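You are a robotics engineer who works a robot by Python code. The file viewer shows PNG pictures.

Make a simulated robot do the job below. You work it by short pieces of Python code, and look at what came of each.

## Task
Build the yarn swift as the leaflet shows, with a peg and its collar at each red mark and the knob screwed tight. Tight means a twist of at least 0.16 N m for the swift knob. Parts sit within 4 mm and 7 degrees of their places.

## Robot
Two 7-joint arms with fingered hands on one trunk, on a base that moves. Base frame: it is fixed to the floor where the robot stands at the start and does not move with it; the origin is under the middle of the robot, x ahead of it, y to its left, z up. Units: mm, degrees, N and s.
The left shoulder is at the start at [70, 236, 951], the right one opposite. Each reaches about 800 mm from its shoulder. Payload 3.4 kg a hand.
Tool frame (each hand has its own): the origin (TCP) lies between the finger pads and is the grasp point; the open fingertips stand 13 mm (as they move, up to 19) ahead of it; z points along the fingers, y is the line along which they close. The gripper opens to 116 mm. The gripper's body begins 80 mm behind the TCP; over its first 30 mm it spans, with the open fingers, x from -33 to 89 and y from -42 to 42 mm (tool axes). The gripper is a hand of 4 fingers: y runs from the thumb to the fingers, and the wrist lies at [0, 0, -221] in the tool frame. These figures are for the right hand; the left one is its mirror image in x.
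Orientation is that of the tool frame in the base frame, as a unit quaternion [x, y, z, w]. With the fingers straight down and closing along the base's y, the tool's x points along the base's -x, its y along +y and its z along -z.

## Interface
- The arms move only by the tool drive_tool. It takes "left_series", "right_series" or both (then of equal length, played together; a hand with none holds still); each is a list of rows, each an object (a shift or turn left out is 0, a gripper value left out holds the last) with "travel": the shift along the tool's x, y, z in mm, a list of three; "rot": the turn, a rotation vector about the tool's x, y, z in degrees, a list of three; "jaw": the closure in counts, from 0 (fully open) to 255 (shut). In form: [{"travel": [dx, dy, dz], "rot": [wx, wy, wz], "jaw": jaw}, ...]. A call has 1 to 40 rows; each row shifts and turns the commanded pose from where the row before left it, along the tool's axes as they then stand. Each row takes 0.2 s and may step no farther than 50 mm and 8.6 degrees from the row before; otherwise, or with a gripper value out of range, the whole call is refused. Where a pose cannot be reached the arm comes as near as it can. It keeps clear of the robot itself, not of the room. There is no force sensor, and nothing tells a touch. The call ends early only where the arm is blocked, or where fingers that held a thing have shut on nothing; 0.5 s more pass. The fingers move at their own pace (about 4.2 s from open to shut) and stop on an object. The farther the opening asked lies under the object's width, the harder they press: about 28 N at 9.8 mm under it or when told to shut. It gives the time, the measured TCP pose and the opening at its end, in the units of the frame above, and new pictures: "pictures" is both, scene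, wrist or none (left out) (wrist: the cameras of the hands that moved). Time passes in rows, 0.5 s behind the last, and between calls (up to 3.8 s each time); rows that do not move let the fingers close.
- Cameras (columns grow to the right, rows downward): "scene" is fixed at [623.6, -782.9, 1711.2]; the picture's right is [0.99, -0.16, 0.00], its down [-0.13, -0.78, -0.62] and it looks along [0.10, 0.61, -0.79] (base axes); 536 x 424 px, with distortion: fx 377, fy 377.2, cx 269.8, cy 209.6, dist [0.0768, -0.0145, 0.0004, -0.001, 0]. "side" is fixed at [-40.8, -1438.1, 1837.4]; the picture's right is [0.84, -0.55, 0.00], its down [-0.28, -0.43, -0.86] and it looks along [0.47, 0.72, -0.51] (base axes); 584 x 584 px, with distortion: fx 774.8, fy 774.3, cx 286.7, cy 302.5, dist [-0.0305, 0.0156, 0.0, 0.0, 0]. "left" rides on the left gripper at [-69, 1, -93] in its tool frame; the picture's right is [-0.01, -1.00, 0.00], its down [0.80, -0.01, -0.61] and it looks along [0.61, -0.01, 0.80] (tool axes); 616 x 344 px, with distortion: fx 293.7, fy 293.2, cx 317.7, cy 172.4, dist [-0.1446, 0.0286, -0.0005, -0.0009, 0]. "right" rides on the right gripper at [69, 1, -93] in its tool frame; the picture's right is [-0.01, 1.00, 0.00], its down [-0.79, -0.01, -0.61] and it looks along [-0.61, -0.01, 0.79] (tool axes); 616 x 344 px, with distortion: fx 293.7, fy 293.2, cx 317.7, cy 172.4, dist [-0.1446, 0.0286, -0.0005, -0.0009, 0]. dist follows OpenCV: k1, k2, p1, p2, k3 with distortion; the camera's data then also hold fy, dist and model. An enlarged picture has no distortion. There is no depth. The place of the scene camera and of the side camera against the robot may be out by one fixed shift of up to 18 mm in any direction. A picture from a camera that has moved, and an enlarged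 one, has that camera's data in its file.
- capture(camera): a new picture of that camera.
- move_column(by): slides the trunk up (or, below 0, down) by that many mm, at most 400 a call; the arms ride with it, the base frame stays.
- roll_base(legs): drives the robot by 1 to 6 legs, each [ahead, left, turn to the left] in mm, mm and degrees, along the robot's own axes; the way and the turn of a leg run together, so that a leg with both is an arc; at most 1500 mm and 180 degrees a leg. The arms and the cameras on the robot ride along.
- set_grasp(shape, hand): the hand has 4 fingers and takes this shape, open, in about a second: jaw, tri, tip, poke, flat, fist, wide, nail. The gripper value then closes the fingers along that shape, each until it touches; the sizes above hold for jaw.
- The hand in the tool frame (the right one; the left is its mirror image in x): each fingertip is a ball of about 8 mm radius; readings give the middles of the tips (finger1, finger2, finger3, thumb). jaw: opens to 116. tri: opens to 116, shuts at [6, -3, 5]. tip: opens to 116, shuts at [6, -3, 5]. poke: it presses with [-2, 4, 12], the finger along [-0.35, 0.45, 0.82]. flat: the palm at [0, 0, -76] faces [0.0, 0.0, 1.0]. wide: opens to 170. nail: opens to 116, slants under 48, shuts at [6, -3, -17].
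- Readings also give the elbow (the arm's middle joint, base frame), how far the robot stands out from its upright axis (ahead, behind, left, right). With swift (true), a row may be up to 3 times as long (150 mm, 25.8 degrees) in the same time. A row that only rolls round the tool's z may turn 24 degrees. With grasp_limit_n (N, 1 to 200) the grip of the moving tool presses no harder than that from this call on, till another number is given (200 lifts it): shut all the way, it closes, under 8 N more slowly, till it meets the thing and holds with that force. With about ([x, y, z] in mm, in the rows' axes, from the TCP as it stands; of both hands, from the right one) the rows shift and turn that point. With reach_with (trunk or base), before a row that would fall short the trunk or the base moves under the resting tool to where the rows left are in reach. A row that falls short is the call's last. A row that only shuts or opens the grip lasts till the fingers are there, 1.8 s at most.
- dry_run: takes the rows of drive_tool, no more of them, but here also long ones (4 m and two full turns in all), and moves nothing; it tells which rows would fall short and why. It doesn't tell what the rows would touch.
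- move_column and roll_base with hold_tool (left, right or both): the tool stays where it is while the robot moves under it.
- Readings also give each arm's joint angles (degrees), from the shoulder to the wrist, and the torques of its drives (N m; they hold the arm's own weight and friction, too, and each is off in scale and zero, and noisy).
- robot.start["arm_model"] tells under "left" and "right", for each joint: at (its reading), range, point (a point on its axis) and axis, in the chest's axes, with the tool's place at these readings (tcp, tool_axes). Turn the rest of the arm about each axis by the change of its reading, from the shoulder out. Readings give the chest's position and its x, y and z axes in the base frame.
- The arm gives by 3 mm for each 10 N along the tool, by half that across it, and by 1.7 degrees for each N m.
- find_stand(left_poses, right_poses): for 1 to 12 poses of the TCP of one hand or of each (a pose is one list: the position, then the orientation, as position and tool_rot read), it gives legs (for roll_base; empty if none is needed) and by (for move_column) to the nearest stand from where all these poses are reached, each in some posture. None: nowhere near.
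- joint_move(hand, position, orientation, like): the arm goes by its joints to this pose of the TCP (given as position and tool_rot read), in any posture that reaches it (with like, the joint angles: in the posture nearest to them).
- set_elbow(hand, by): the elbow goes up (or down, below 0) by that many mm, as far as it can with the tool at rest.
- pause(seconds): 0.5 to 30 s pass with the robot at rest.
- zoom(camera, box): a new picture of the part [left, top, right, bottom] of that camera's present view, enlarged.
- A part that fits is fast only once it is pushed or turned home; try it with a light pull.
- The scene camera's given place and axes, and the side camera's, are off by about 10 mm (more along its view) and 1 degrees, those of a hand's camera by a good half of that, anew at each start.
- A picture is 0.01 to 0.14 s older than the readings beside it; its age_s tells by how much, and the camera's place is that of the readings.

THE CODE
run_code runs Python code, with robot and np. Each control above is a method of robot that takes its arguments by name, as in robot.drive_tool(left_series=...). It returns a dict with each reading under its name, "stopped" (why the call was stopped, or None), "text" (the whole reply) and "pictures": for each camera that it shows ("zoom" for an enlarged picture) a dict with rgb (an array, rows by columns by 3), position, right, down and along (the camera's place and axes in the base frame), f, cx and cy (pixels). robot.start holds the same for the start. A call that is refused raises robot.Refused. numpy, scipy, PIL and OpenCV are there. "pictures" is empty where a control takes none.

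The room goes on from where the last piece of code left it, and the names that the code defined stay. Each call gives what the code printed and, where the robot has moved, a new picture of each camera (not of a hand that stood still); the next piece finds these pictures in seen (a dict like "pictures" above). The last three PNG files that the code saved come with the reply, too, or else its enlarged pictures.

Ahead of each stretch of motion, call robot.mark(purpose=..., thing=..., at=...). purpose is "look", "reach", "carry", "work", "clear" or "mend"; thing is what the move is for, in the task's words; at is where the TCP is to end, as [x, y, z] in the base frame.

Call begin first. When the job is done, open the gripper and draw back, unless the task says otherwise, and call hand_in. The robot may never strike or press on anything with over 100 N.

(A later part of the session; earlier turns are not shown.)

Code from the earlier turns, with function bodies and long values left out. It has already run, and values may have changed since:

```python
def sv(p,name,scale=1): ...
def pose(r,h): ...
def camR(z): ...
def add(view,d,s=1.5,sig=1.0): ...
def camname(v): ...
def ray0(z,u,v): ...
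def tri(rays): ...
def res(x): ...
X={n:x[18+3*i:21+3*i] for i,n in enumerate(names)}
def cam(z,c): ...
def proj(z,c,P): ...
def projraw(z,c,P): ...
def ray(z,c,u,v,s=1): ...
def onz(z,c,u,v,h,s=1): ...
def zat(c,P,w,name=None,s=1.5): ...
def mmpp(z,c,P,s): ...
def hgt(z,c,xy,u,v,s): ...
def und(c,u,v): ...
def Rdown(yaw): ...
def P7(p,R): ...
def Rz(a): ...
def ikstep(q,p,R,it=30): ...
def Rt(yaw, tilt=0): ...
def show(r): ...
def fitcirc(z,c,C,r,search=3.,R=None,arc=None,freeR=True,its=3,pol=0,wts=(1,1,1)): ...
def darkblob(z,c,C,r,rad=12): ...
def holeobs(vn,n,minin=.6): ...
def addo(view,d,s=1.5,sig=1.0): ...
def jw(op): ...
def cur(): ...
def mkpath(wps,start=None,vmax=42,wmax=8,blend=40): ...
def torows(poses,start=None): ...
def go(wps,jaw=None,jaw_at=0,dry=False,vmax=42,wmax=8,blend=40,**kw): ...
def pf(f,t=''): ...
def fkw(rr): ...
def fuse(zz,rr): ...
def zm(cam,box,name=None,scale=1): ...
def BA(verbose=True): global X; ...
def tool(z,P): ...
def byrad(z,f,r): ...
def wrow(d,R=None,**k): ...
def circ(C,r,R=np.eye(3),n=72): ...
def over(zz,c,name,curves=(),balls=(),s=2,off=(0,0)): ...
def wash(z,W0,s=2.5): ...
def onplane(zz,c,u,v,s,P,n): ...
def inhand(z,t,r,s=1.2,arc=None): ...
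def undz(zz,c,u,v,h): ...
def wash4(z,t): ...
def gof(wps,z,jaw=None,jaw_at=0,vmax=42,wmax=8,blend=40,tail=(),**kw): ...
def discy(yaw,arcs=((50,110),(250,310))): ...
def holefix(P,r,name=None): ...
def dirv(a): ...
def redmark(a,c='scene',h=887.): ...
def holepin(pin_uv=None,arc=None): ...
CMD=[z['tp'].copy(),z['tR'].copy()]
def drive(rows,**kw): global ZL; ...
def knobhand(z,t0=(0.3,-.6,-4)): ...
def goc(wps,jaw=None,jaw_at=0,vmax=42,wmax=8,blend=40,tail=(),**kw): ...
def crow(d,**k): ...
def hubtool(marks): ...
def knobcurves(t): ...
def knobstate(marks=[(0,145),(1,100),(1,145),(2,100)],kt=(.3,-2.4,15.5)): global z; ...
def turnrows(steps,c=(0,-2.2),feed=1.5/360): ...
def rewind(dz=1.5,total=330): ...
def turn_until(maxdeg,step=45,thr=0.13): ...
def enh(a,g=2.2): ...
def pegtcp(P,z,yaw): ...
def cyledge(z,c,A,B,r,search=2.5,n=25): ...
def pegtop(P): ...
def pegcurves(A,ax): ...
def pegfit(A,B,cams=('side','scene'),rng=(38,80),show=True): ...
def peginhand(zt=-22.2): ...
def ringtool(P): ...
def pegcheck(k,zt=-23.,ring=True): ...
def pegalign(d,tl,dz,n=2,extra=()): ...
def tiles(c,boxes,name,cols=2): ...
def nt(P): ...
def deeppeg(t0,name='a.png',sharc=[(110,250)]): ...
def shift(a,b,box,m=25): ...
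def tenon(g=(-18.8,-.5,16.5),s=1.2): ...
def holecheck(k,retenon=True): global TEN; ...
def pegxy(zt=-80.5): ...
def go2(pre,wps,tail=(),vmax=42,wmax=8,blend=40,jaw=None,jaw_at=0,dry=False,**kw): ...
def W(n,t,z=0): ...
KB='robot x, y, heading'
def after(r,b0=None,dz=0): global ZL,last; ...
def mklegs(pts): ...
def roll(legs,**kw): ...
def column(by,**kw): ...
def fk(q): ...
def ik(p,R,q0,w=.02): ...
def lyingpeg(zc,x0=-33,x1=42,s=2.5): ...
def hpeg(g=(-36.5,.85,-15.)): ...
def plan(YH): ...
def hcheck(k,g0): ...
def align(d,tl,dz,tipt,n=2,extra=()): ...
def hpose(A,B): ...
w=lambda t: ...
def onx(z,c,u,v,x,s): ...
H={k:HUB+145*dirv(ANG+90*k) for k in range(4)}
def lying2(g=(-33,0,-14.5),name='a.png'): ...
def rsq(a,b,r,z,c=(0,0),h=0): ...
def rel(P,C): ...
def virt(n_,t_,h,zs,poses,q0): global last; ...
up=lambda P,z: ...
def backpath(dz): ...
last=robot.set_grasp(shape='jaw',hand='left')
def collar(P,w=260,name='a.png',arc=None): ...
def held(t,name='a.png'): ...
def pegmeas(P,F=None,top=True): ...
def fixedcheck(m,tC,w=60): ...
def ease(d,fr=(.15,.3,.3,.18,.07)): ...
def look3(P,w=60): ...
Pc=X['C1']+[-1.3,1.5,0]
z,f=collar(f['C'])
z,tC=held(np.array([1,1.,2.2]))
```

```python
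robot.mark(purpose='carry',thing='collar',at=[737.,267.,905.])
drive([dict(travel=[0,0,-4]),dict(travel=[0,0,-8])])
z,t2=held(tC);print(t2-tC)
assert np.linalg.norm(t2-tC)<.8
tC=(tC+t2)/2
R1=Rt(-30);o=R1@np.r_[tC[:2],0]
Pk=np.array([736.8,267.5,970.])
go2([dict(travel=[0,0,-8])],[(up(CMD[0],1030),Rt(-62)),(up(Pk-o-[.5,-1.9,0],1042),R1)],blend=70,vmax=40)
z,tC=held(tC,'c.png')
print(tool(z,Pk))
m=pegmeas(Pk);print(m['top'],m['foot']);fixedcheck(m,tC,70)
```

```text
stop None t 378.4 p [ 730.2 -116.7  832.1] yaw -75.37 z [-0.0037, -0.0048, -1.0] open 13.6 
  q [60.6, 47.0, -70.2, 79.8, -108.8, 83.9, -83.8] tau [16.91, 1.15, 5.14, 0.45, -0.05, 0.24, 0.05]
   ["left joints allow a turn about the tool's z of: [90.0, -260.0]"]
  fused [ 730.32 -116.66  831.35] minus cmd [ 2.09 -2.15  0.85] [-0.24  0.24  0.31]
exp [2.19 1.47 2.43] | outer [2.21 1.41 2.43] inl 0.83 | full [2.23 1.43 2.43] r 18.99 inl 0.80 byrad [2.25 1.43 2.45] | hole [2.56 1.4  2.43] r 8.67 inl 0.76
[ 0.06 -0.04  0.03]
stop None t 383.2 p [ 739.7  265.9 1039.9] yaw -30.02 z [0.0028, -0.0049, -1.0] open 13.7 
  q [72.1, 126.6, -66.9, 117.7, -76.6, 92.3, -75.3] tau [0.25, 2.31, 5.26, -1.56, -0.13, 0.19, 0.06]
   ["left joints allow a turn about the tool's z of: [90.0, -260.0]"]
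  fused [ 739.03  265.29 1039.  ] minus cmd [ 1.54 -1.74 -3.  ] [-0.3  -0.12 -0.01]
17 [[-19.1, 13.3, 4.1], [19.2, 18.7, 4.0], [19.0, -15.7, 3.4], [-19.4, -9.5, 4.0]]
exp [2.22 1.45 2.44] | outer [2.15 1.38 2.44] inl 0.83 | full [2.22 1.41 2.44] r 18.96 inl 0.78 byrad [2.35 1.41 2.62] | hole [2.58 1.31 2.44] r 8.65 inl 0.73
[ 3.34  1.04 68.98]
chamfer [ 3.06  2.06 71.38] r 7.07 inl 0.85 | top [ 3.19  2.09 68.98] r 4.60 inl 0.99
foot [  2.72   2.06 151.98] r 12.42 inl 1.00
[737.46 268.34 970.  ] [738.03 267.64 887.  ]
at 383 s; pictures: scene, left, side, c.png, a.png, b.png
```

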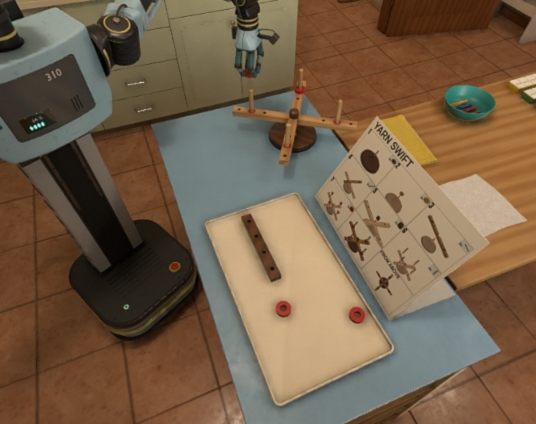

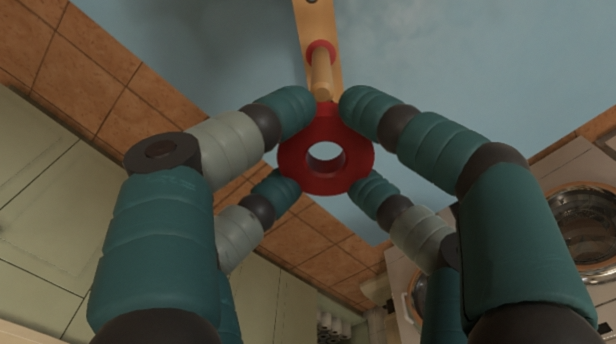

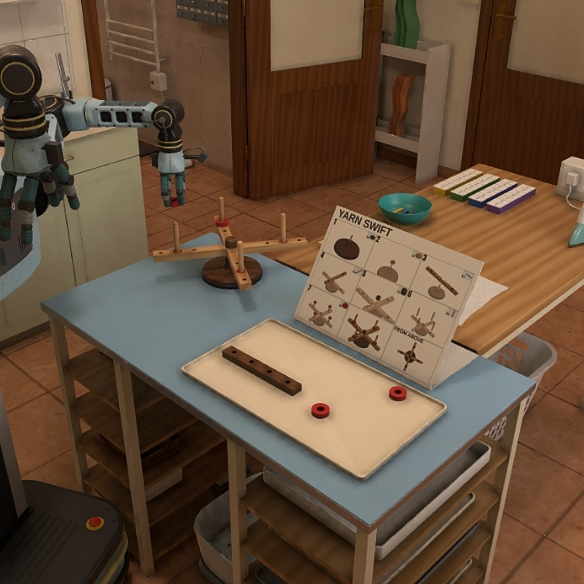

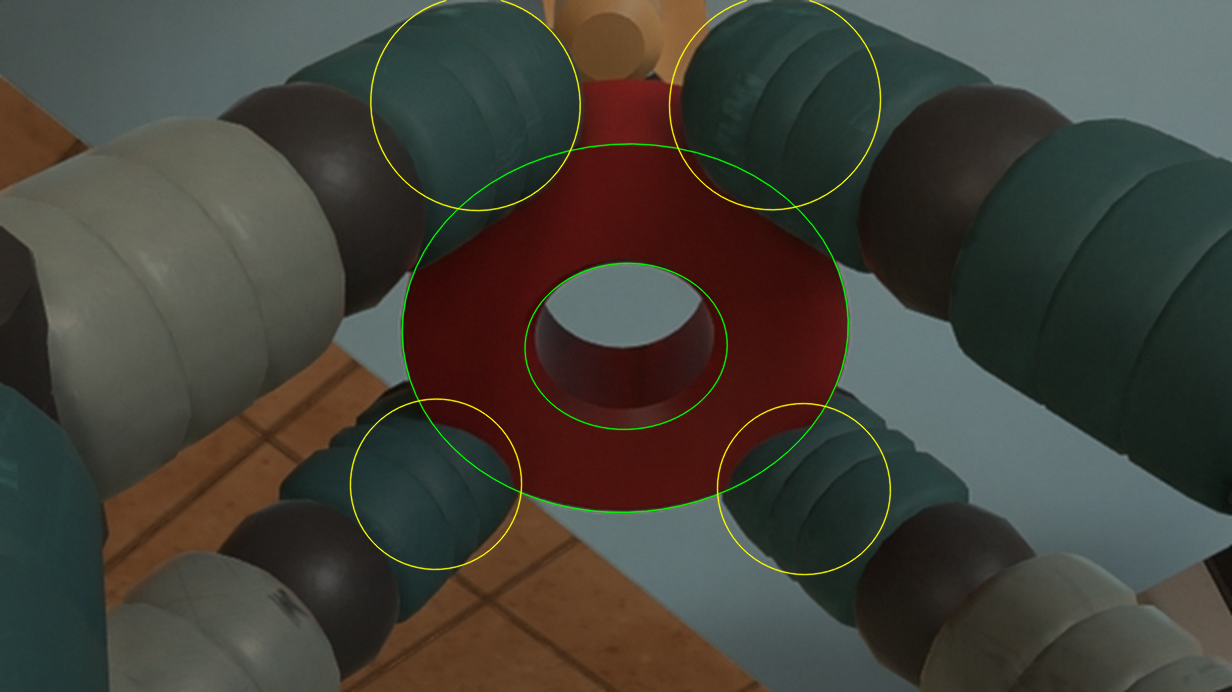

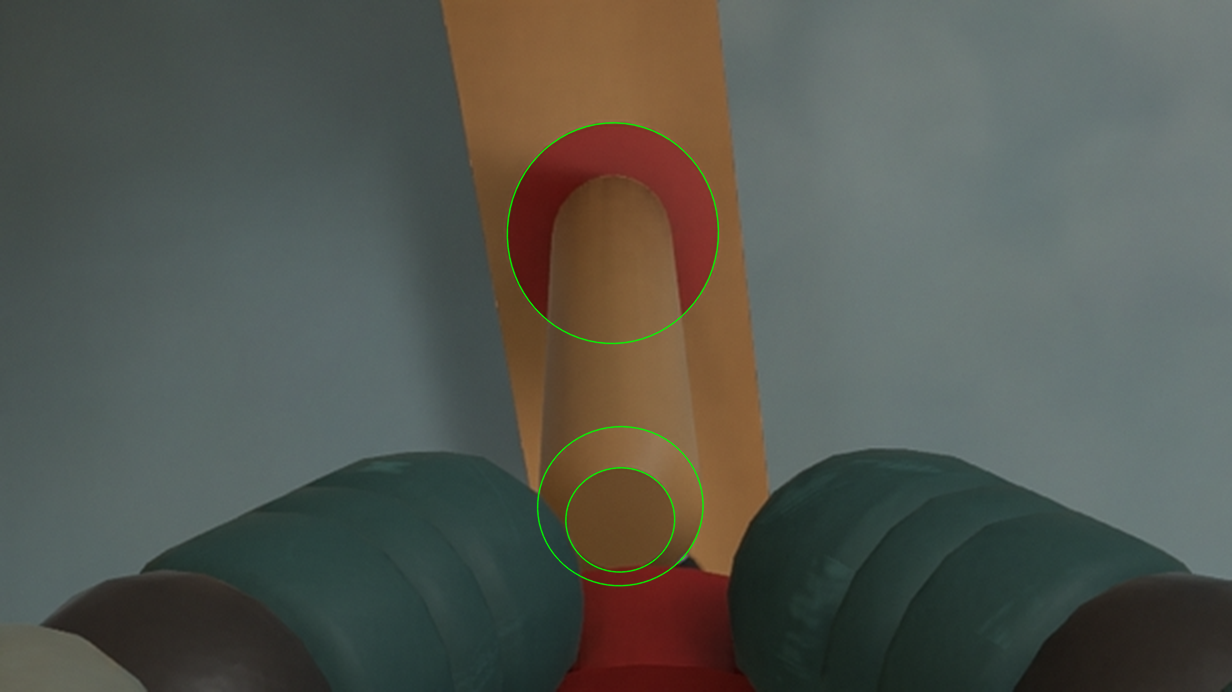

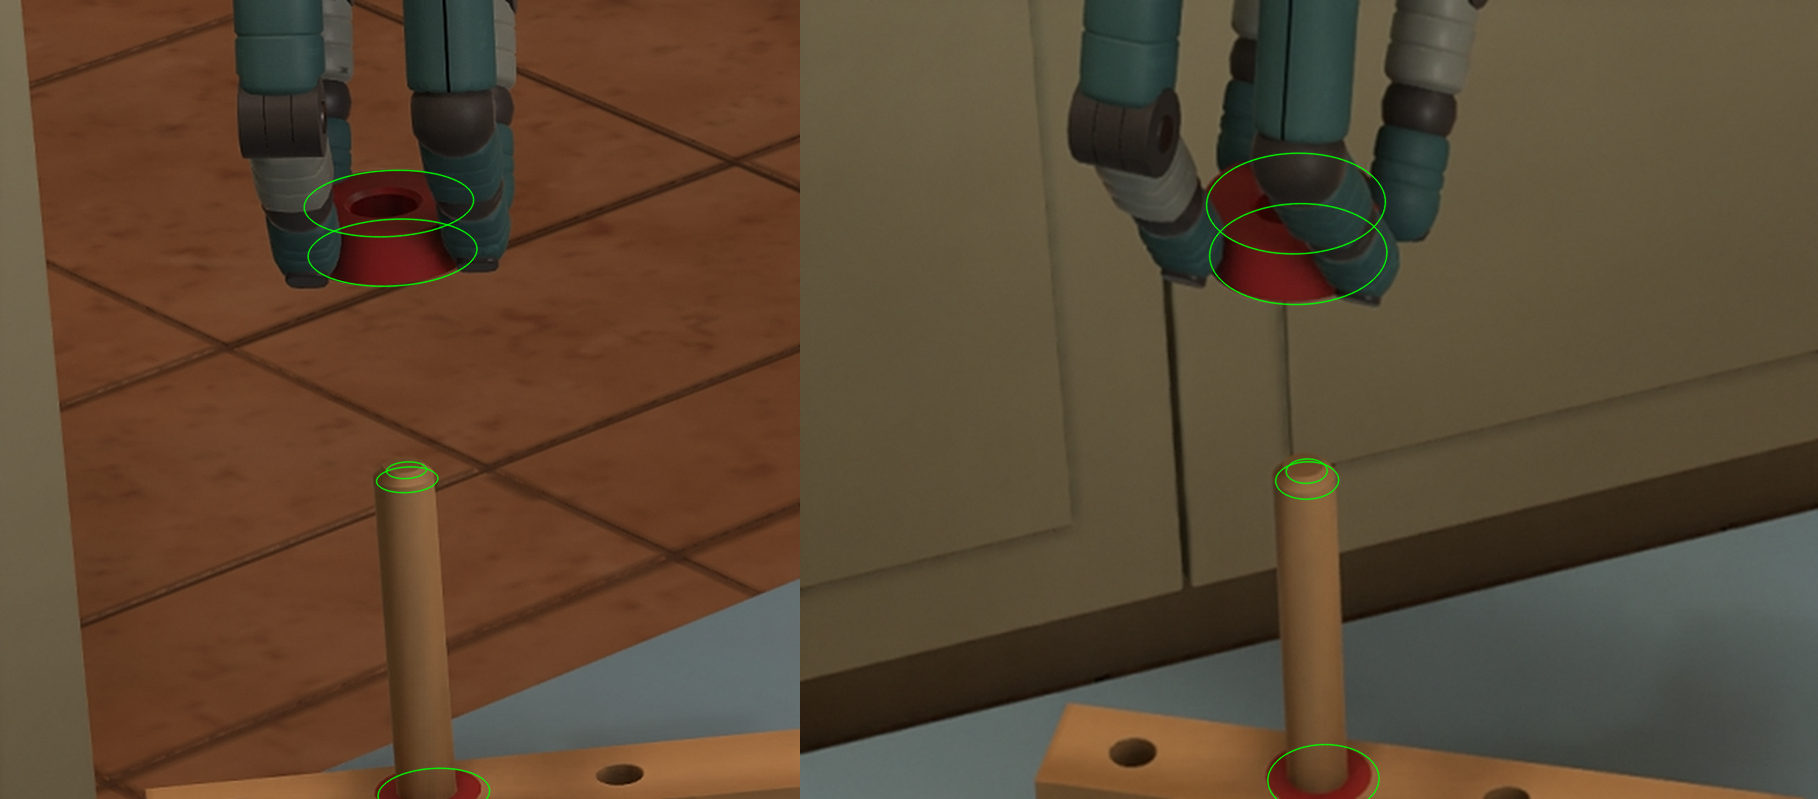

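```python
drive(ease([.4,.4,51]))
m2=pegmeas(m['top'],m['foot'],top=False)
print('top now',tool(m2['z'],m2['foot']+m['top']-m['foot']),'collar',tC)
fixedcheck(m,tC,60)
zat('left',ZL['tp']+ZL['tR']@tC,140,'c.png',1.3);
```

```text
stop None t 384.8 p [737.1 266.3 988.8] yaw -30.02 z [0.0028, -0.0049, -1.0] open 12.6 
  q [71.8, 127.0, -75.8, 119.7, -80.8, 83.9, -75.1] tau [0.35, 2.37, 5.21, -1.19, -0.14, 0.19, -0.03]
   ["left joints allow a turn about the tool's z of: [90.0, -250.0]"]
  fused [736.58 266.38 988.36] minus cmd [-0.77 -1.2  -2.64] [-0.22 -0.13  0.03]
foot [  0.4    1.9  101.36] r 12.40 inl 1.00
top now [ 0.91  2.03 18.36] collar [2.35 1.41 2.62]
at 385 s; pictures: scene, left, side, a.png, b.png, c.png
```

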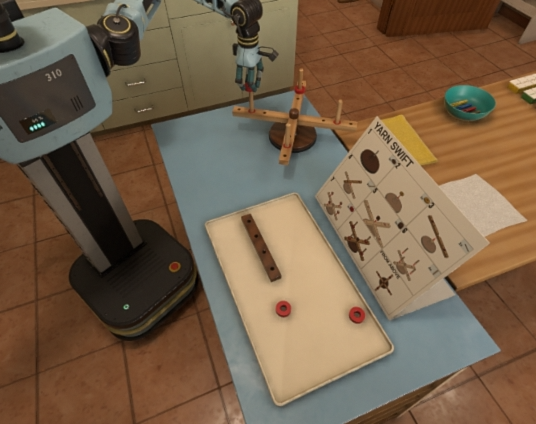

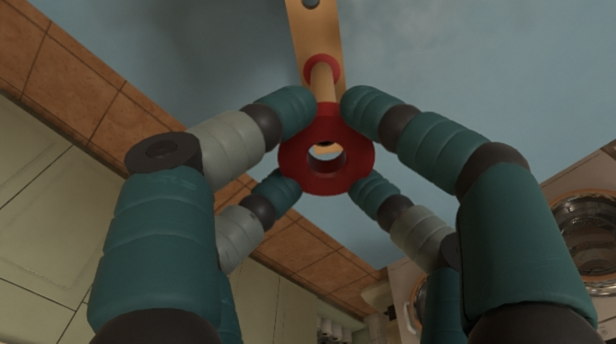

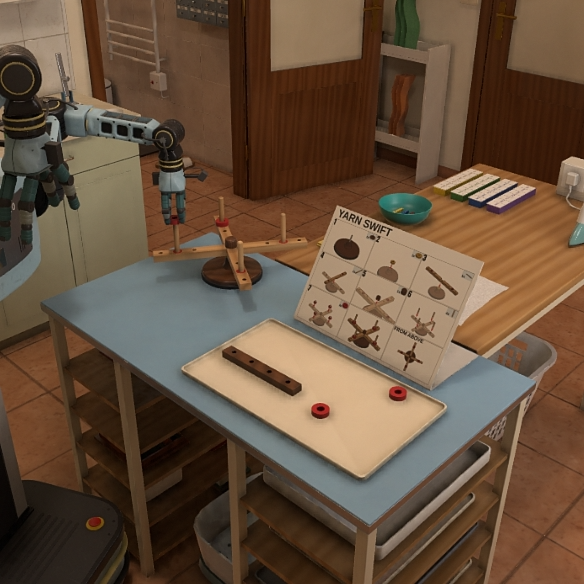

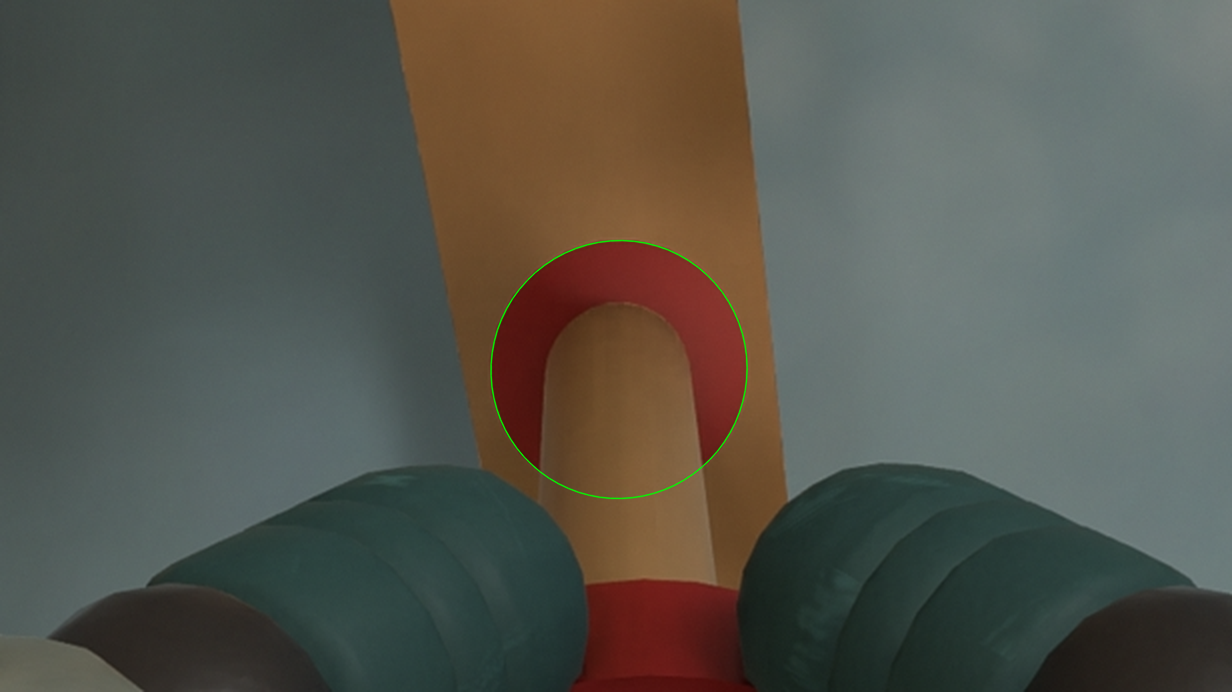

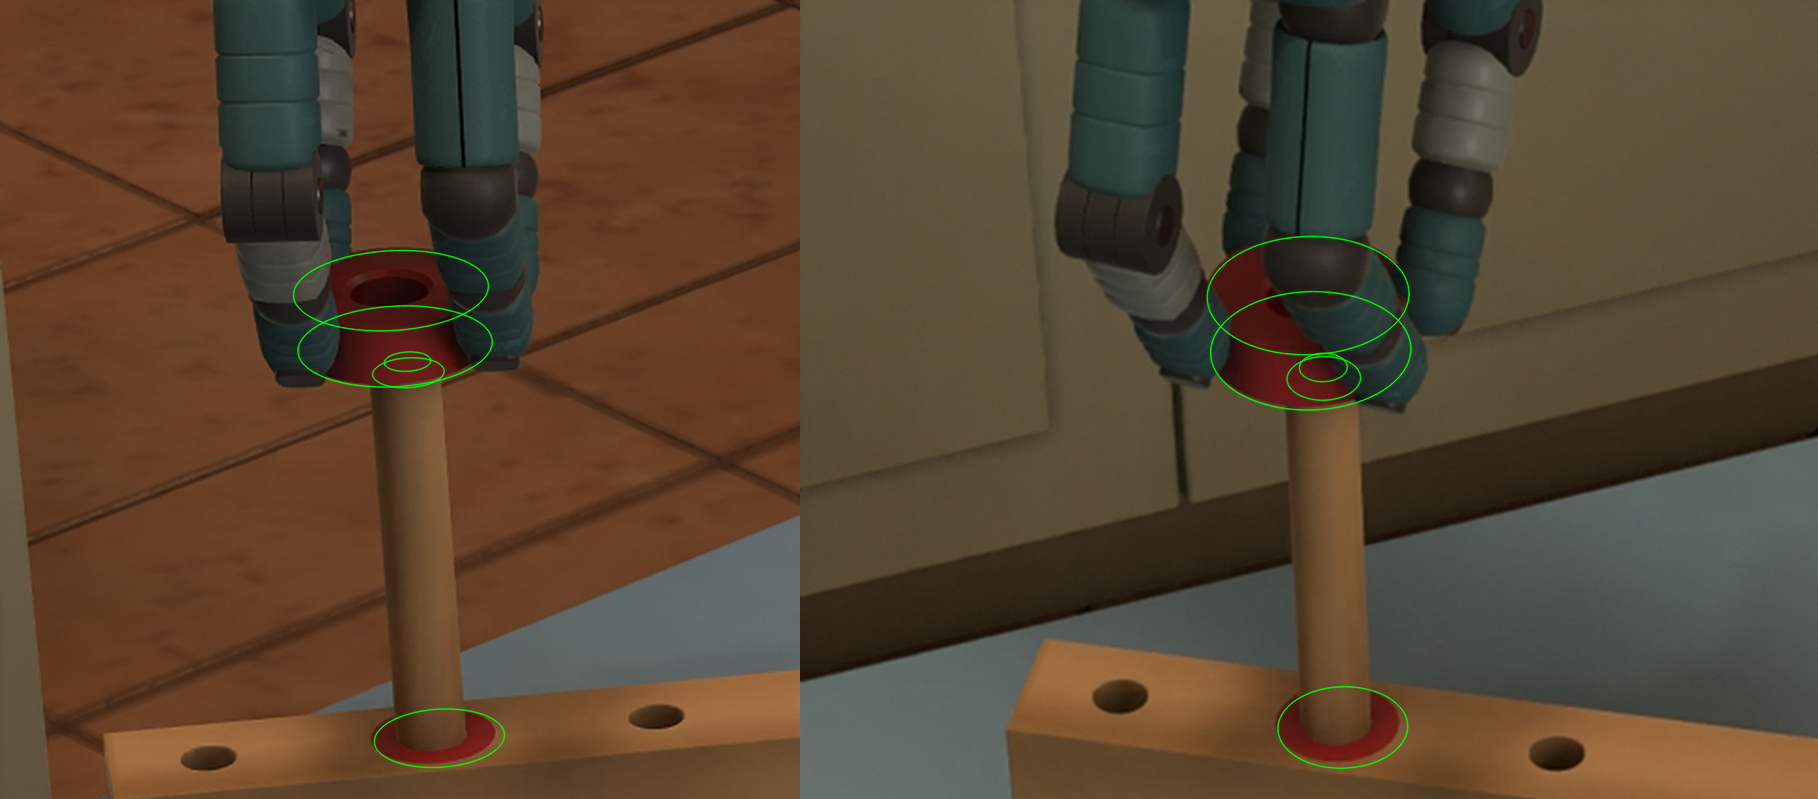

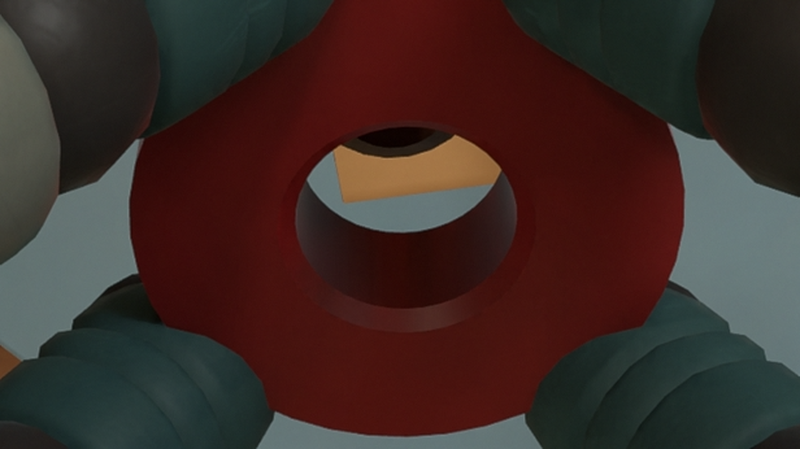

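```python
drive([dict(travel=[-1.5,.7,1.5]),dict(travel=[0,0,3]),dict(travel=[0,0,4]),dict(travel=[0,0,5]),dict(travel=[0,0,7])])
z,tC2=held(tC,'c.png')
m2=pegmeas(m['top'],m['foot'],top=False)
fixedcheck(m,tC,60)
```

```text
stop None t 386.4 p [740.  266.6 968. ] yaw -30.02 z [0.0028, -0.0049, -1.0] open 12.7 
  q [70.7, 126.0, -78.9, 119.3, -82.4, 80.2, -75.0] tau [0.06, 2.3, 5.28, -1.26, -0.16, 0.15, -0.01]
   ["left joints allow a turn about the tool's z of: [90.0, -250.0]"]
  fused [740.26 266.19 968.23] minus cmd [ 1.26 -1.24 -2.27] [-0.24 -0.09 -0.02]
exp [2.35 1.41 2.62] | outer [2.32 1.16 2.62] inl 0.83 | full [2.26 1.17 2.62] r 19.04 inl 0.78 byrad [2.13 1.18 2.45] | hole [2.76 1.1  2.62] r 8.88 inl 0.67
foot [ 3.48  0.81 81.22] r 12.47 inl 0.92
at 386 s; pictures: scene, left, side, c.png, a.png, b.png
```

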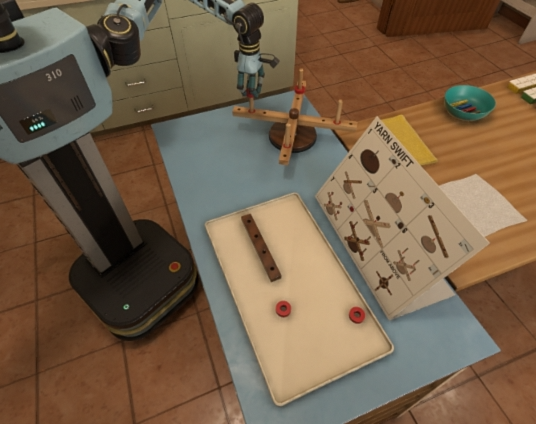

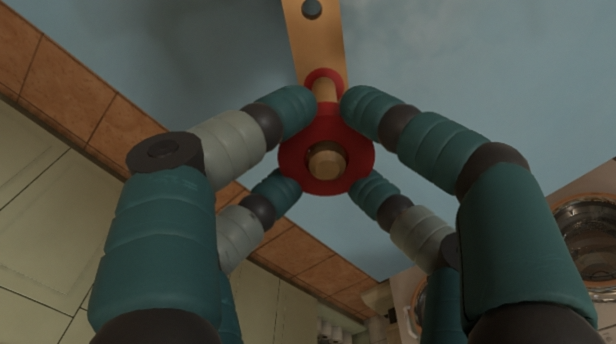

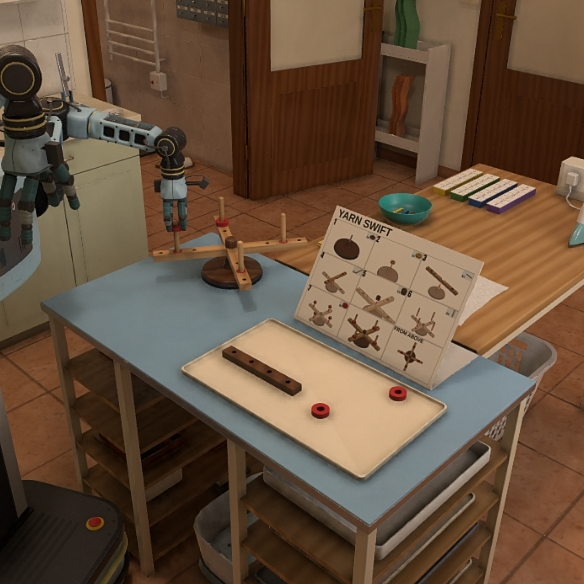

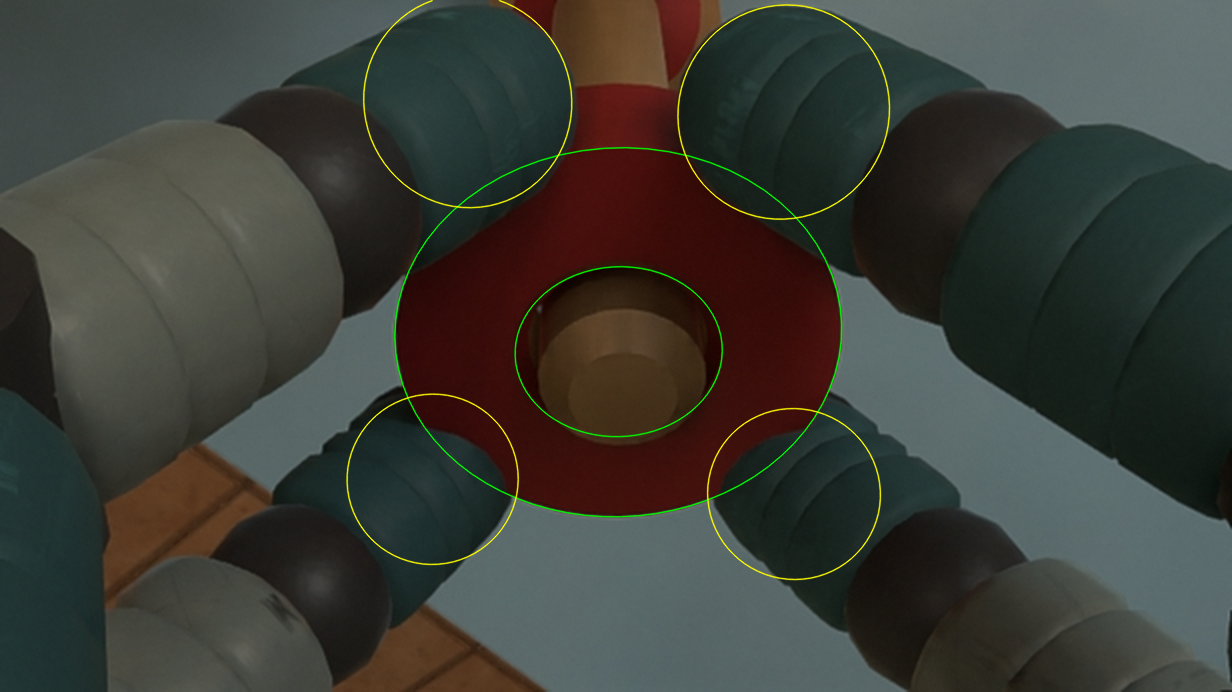

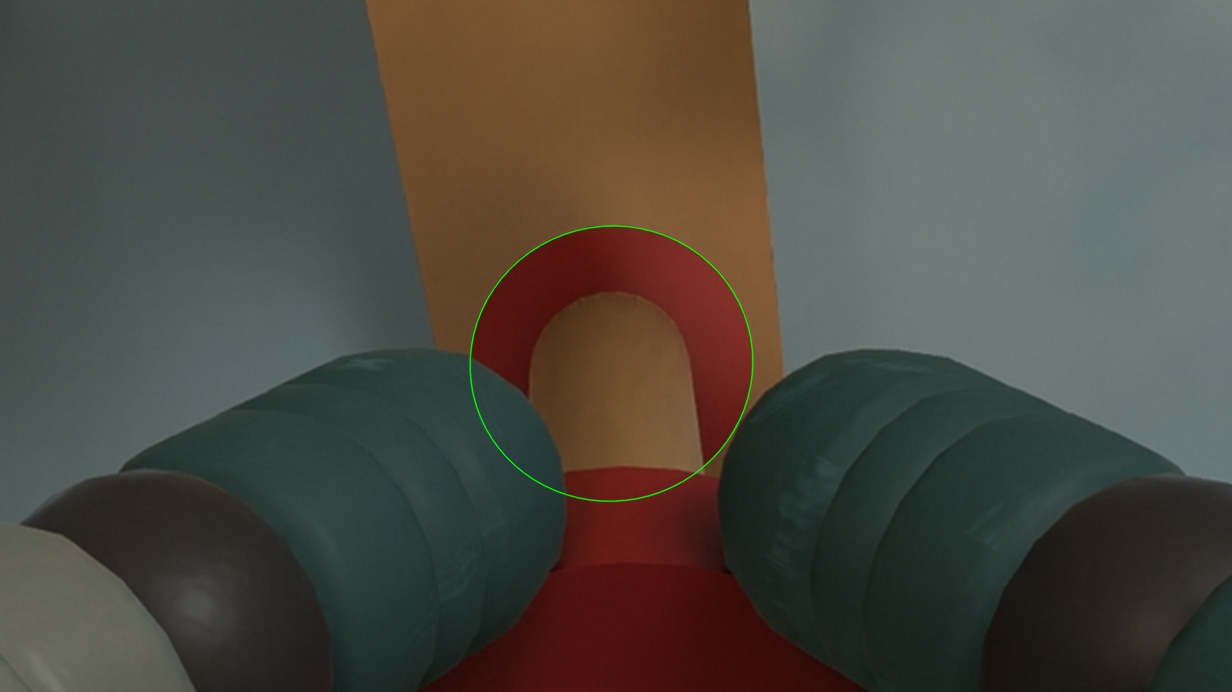

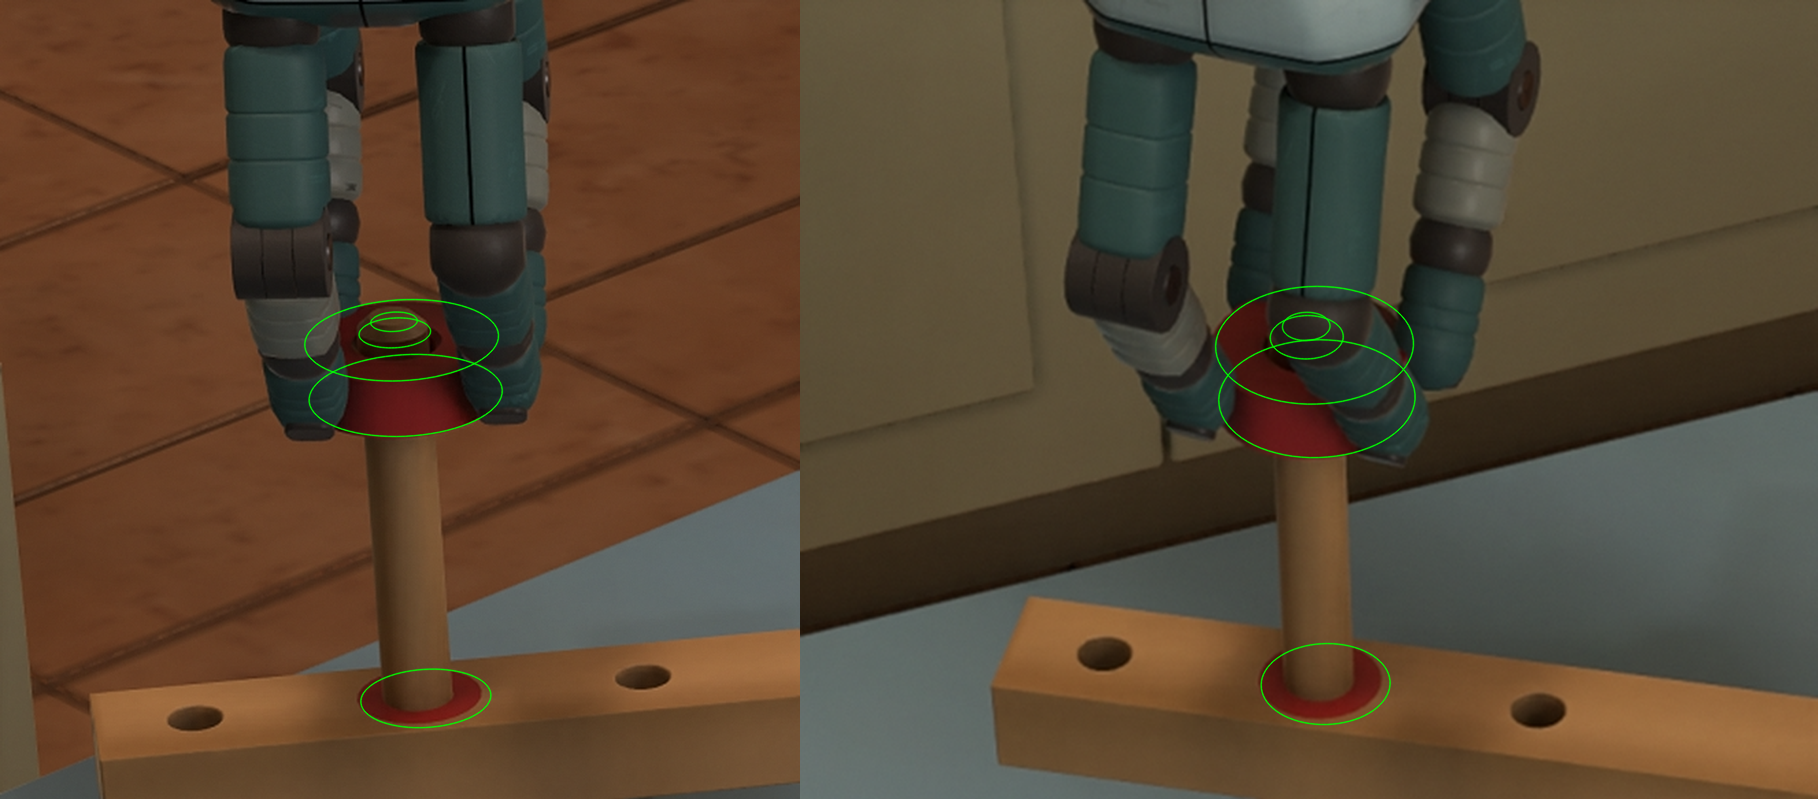

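```python
rows=ease([.5,-.4,63],fr=(.1,.2,.22,.2,.15,.09,.04))
txt=robot.dry_run(left_series=rows+ease([0,0,-125]))['text'];print(txt[:150]);assert txt.startswith('every')
drive(rows)
look3(m['foot']+[0,0,40])
```

```text
every row is in reach
left fingertips at the last pose, as now bent (base frame): [[762.0, 268.0, 1026.0], [732.0, 292.0, 1026.0], [715.0, 262.0, 1027
stop None t 388.4 p [740.  265.  906.1] yaw -30.02 z [0.0028, -0.0049, -1.0] open 12.8 
  q [69.4, 122.9, -89.1, 118.4, -87.9, 69.9, -73.5] tau [0.34, 2.67, 5.22, -1.03, -0.17, 0.18, 0.01]
   ["left joints allow a turn about the tool's z of: [90.0, -240.0]"]
  fused [739.07 264.99 906.23] minus cmd [ 0.7  -2.35 -1.27] [-0.24 -0.09 -0.02]
at 388 s; pictures: scene, left, side, b.png
```

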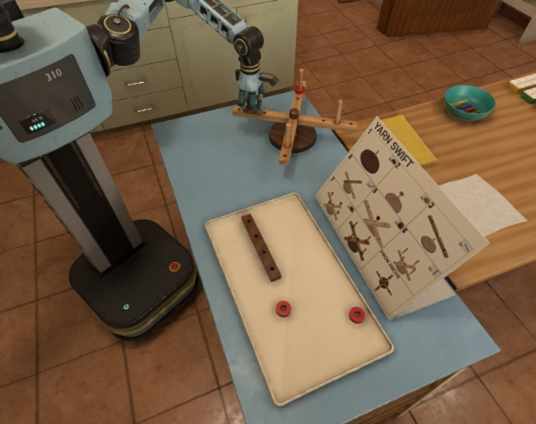

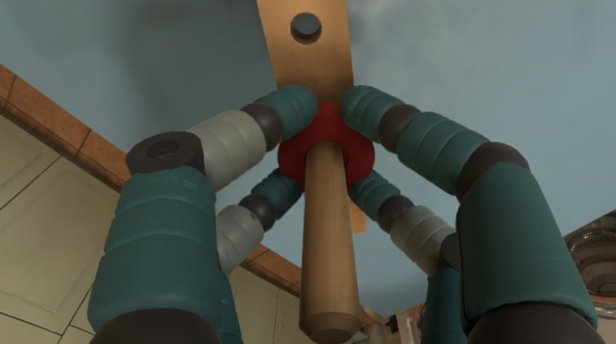

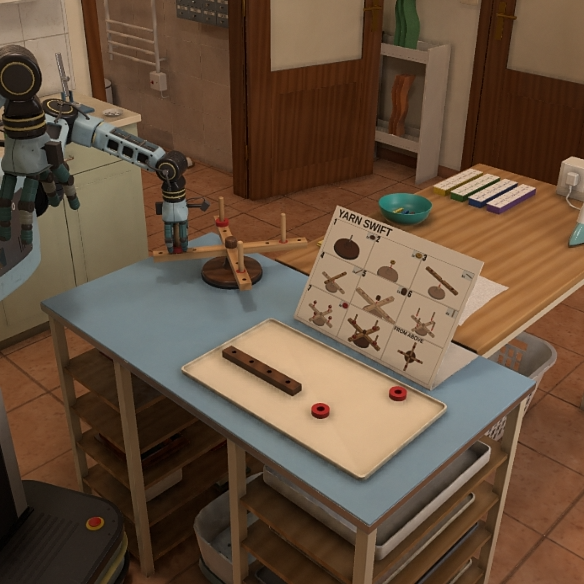

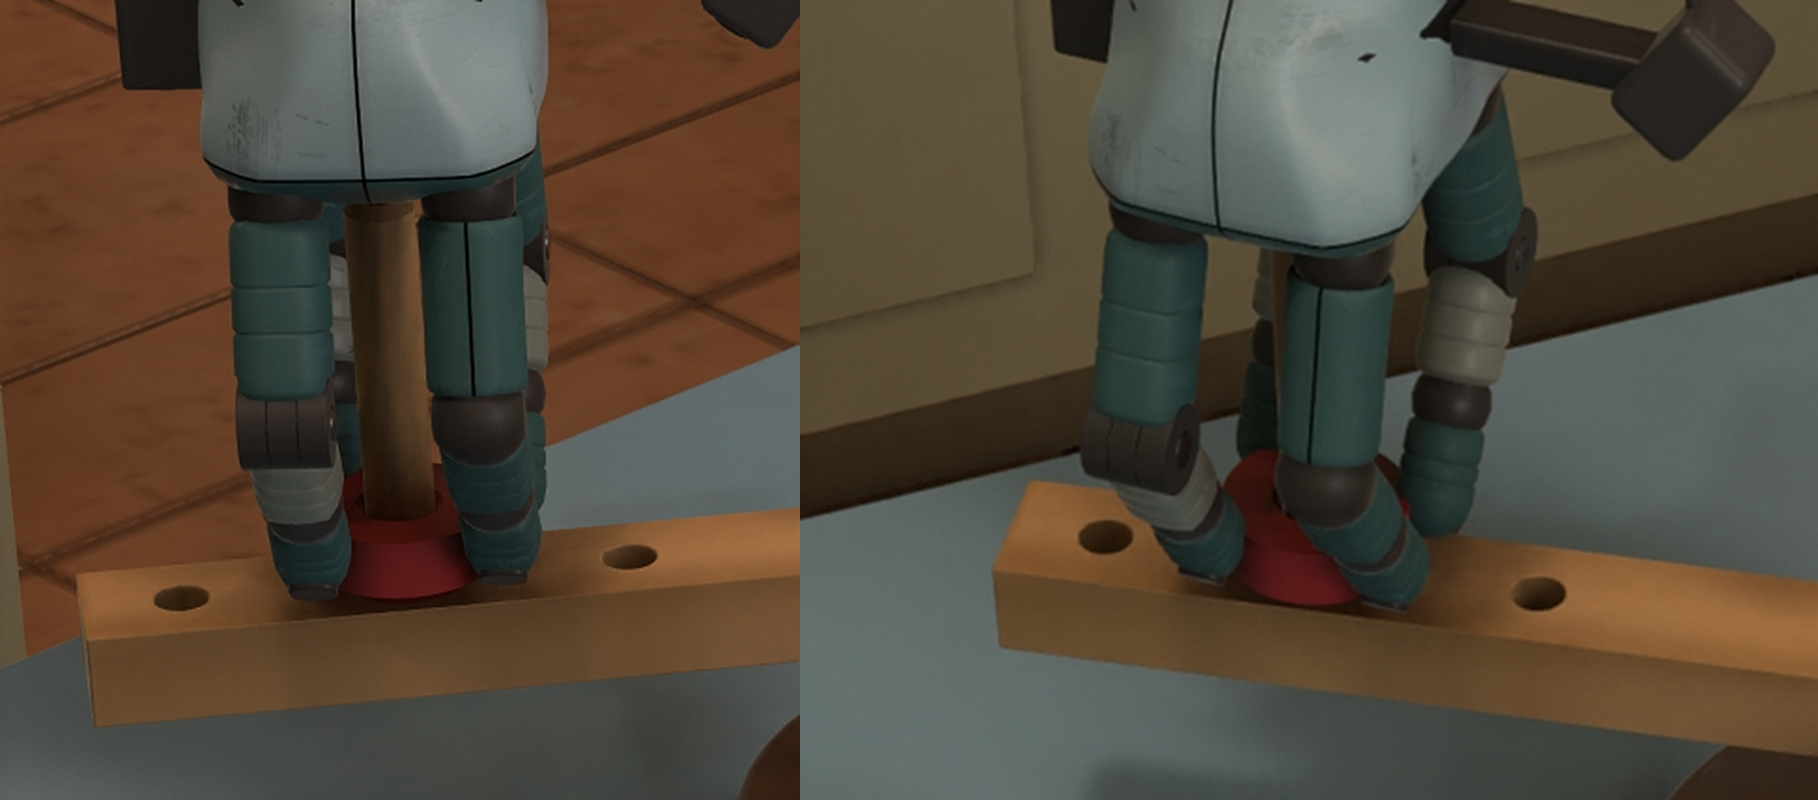

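```python
robot.mark(purpose='clear',thing='collar',at=[738.,267.,1030.])
drive([dict(jaw=jw(38))])
assert last['left_opening']>33
go2([],[(up(CMD[0],1030),CMD[1])])
def outline(n_,t_,h,zz,a=210,r=110):
    pts=[]
    for k,(sx,sy) in enumerate([(1,1),(-1,1),(-1,-1),(1,-1)]):
        for th in np.radians(np.linspace(90*k,90*k+90,8)): pts.append([sx*(a-r)+r*np.cos(th),sy*(a-r)+r*np.sin(th),zz])
    pts.append(pts[0]);return np.array(pts)@Rz(h).T+W(n_,t_)
cn=nt(np.array(last['chest position']));zz=zm('scene',[0,130,280,352])
over(zz,'scene','a.png',[outline(cn[0],cn[1],last[KB][2],h) for h in(100,170)],s=2)
for cand in [(250,-240,-52),(258,-270,-46)]:
    O=np.array([nt(p)[:2] for p in outline(*cand,0)]);O=np.concatenate([np.linspace(O[i],O[i+1],20) for i in range(len(O)-1)])
    print(cand,[round(np.linalg.norm(O-L,axis=1).min()) for L in([460,-60],[455,-455],[555,-300])])
    virt(*cand,1186,[('C4',up(X['C4'],818),Rt(14.3)),('up',up(X['C4'],1030),Rt(14.3)),('H0',up(H[0],1040),Rt(-20)),('H0d',up(H[0],905),Rt(-20)),('H0',up(H[0],1030),Rt(-20)),('C3',up(X['C3'],818),Rt(-20)),('H3',up(H[3],1040),Rt(-20)),('H3d',up(H[3],905),Rt(-20))],[62,43,-67,62,-109,82,-7])
look3(up(H[2],925))
```

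```text
stop None t 389.7 p [740.1 265.  906.2] yaw -30.02 z [0.0028, -0.0049, -1.0] open 39.8 
  q [69.4, 122.9, -89.1, 118.4, -87.9, 69.9, -73.5] tau [0.36, 2.27, 4.93, -1.15, -0.16, 0.18, 0.02]
   ["left joints allow a turn about the tool's z of: [90.0, -240.0]"]
  fused [739.12 264.99 906.38] minus cmd [ 0.75 -2.35 -1.12] [-0.24 -0.09 -0.03]
stop None t 391.2 p [ 739.7  269.2 1027.1] yaw -30.02 z [0.0048, -0.0054, -1.0] open 39.8 
  q [72.2, 127.1, -69.2, 118.1, -77.6, 90.2, -75.8] tau [-0.93, 1.73, 5.31, -1.68, -0.1, 0.26, 0.03]
   ["left joints allow a turn about the tool's z of: [90.0, -260.0]"]
  fused [ 738.82  268.84 1027.38] minus cmd [ 0.45  1.5  -2.62] [-0.29 -0.16 -0.01]
5 [[-18.6, 27.8, 4.6], [19.1, 26.5, 5.8], [19.0, -26.6, 4.4], [-18.0, -26.5, 4.9]]
(250, -240, -52) [57, 72, 63]
   C4 [  65.   32.  -69.   50. -111.   82.   -8.] err 0.0 elbow [ 700. -355. 1091.] reach 547
   up [  84.   36.  -64.   59. -106.  106.   -4.] err 0.0 elbow [ 719. -356. 1174.] reach 531
   H0 [  69.  105.  -63.   46.  -91.   99. -116.] err 0.0 elbow [ 721.  -50. 1215.] reach 553
   H0d [  73.  103.  -97.   48.  -71.   76. -116.] err 0.0 elbow [ 725.  -53. 1193.] reach 551
   H0 [  68.  106.  -65.   47.  -88.   97. -115.] err 0.0 elbow [ 720.  -48. 1215.] reach 552
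   C3 [  66.   47.  -86.  101. -109.   79.   -3.] err 0.0 elbow [ 738. -294. 1104.] reach 412
   H3 [ 79. 146. -74. 117. -78.  94. -85.] err 0.0 elbow [ 567.   60. 1235.] reach 351
   H3d [  82.  143. -100.  118.  -91.   74.  -83.] err 0.0 elbow [ 579.   60. 1209.] reach 348
   shoulder [ 493. -200. 1186.]
(258, -270, -46) [72, 51, 50]
   C4 [  65.   28.  -70.   53. -112.   83.   -7.] err 0.0 elbow [ 706. -353. 1088.] reach 542
   up [  84.   31.  -65.   61. -106.  107.   -3.] err 0.0 elbow [ 725. -356. 1172.] reach 526
   H0 [  69.  100.  -58.   47.  -95.  101. -116.] err 0.0 elbow [ 722.  -51. 1208.] reach 552
   H0d [  65.   99.  -88.   48.  -72.   76. -116.] err 0.0 elbow [ 725.  -53. 1192.] reach 550
   H0 [  68.  100.  -60.   48.  -92.   98. -115.] err 0.0 elbow [ 721.  -49. 1208.] reach 551
   C3 [  64.   42.  -85.  102. -112.   82.   -3.] err 0.0 elbow [ 739. -292. 1091.] reach 407
   H3 [ 77. 141. -73. 117. -77.  93. -86.] err 0.0 elbow [ 564.   56. 1237.] reach 350
   H3d [ 79. 137. -98. 118. -90.  73. -84.] err 0.0 elbow [ 579.   55. 1217.] reach 347
   shoulder [ 495. -205. 1186.]
at 391 s; pictures: scene, left, side, a.png, b.png
```

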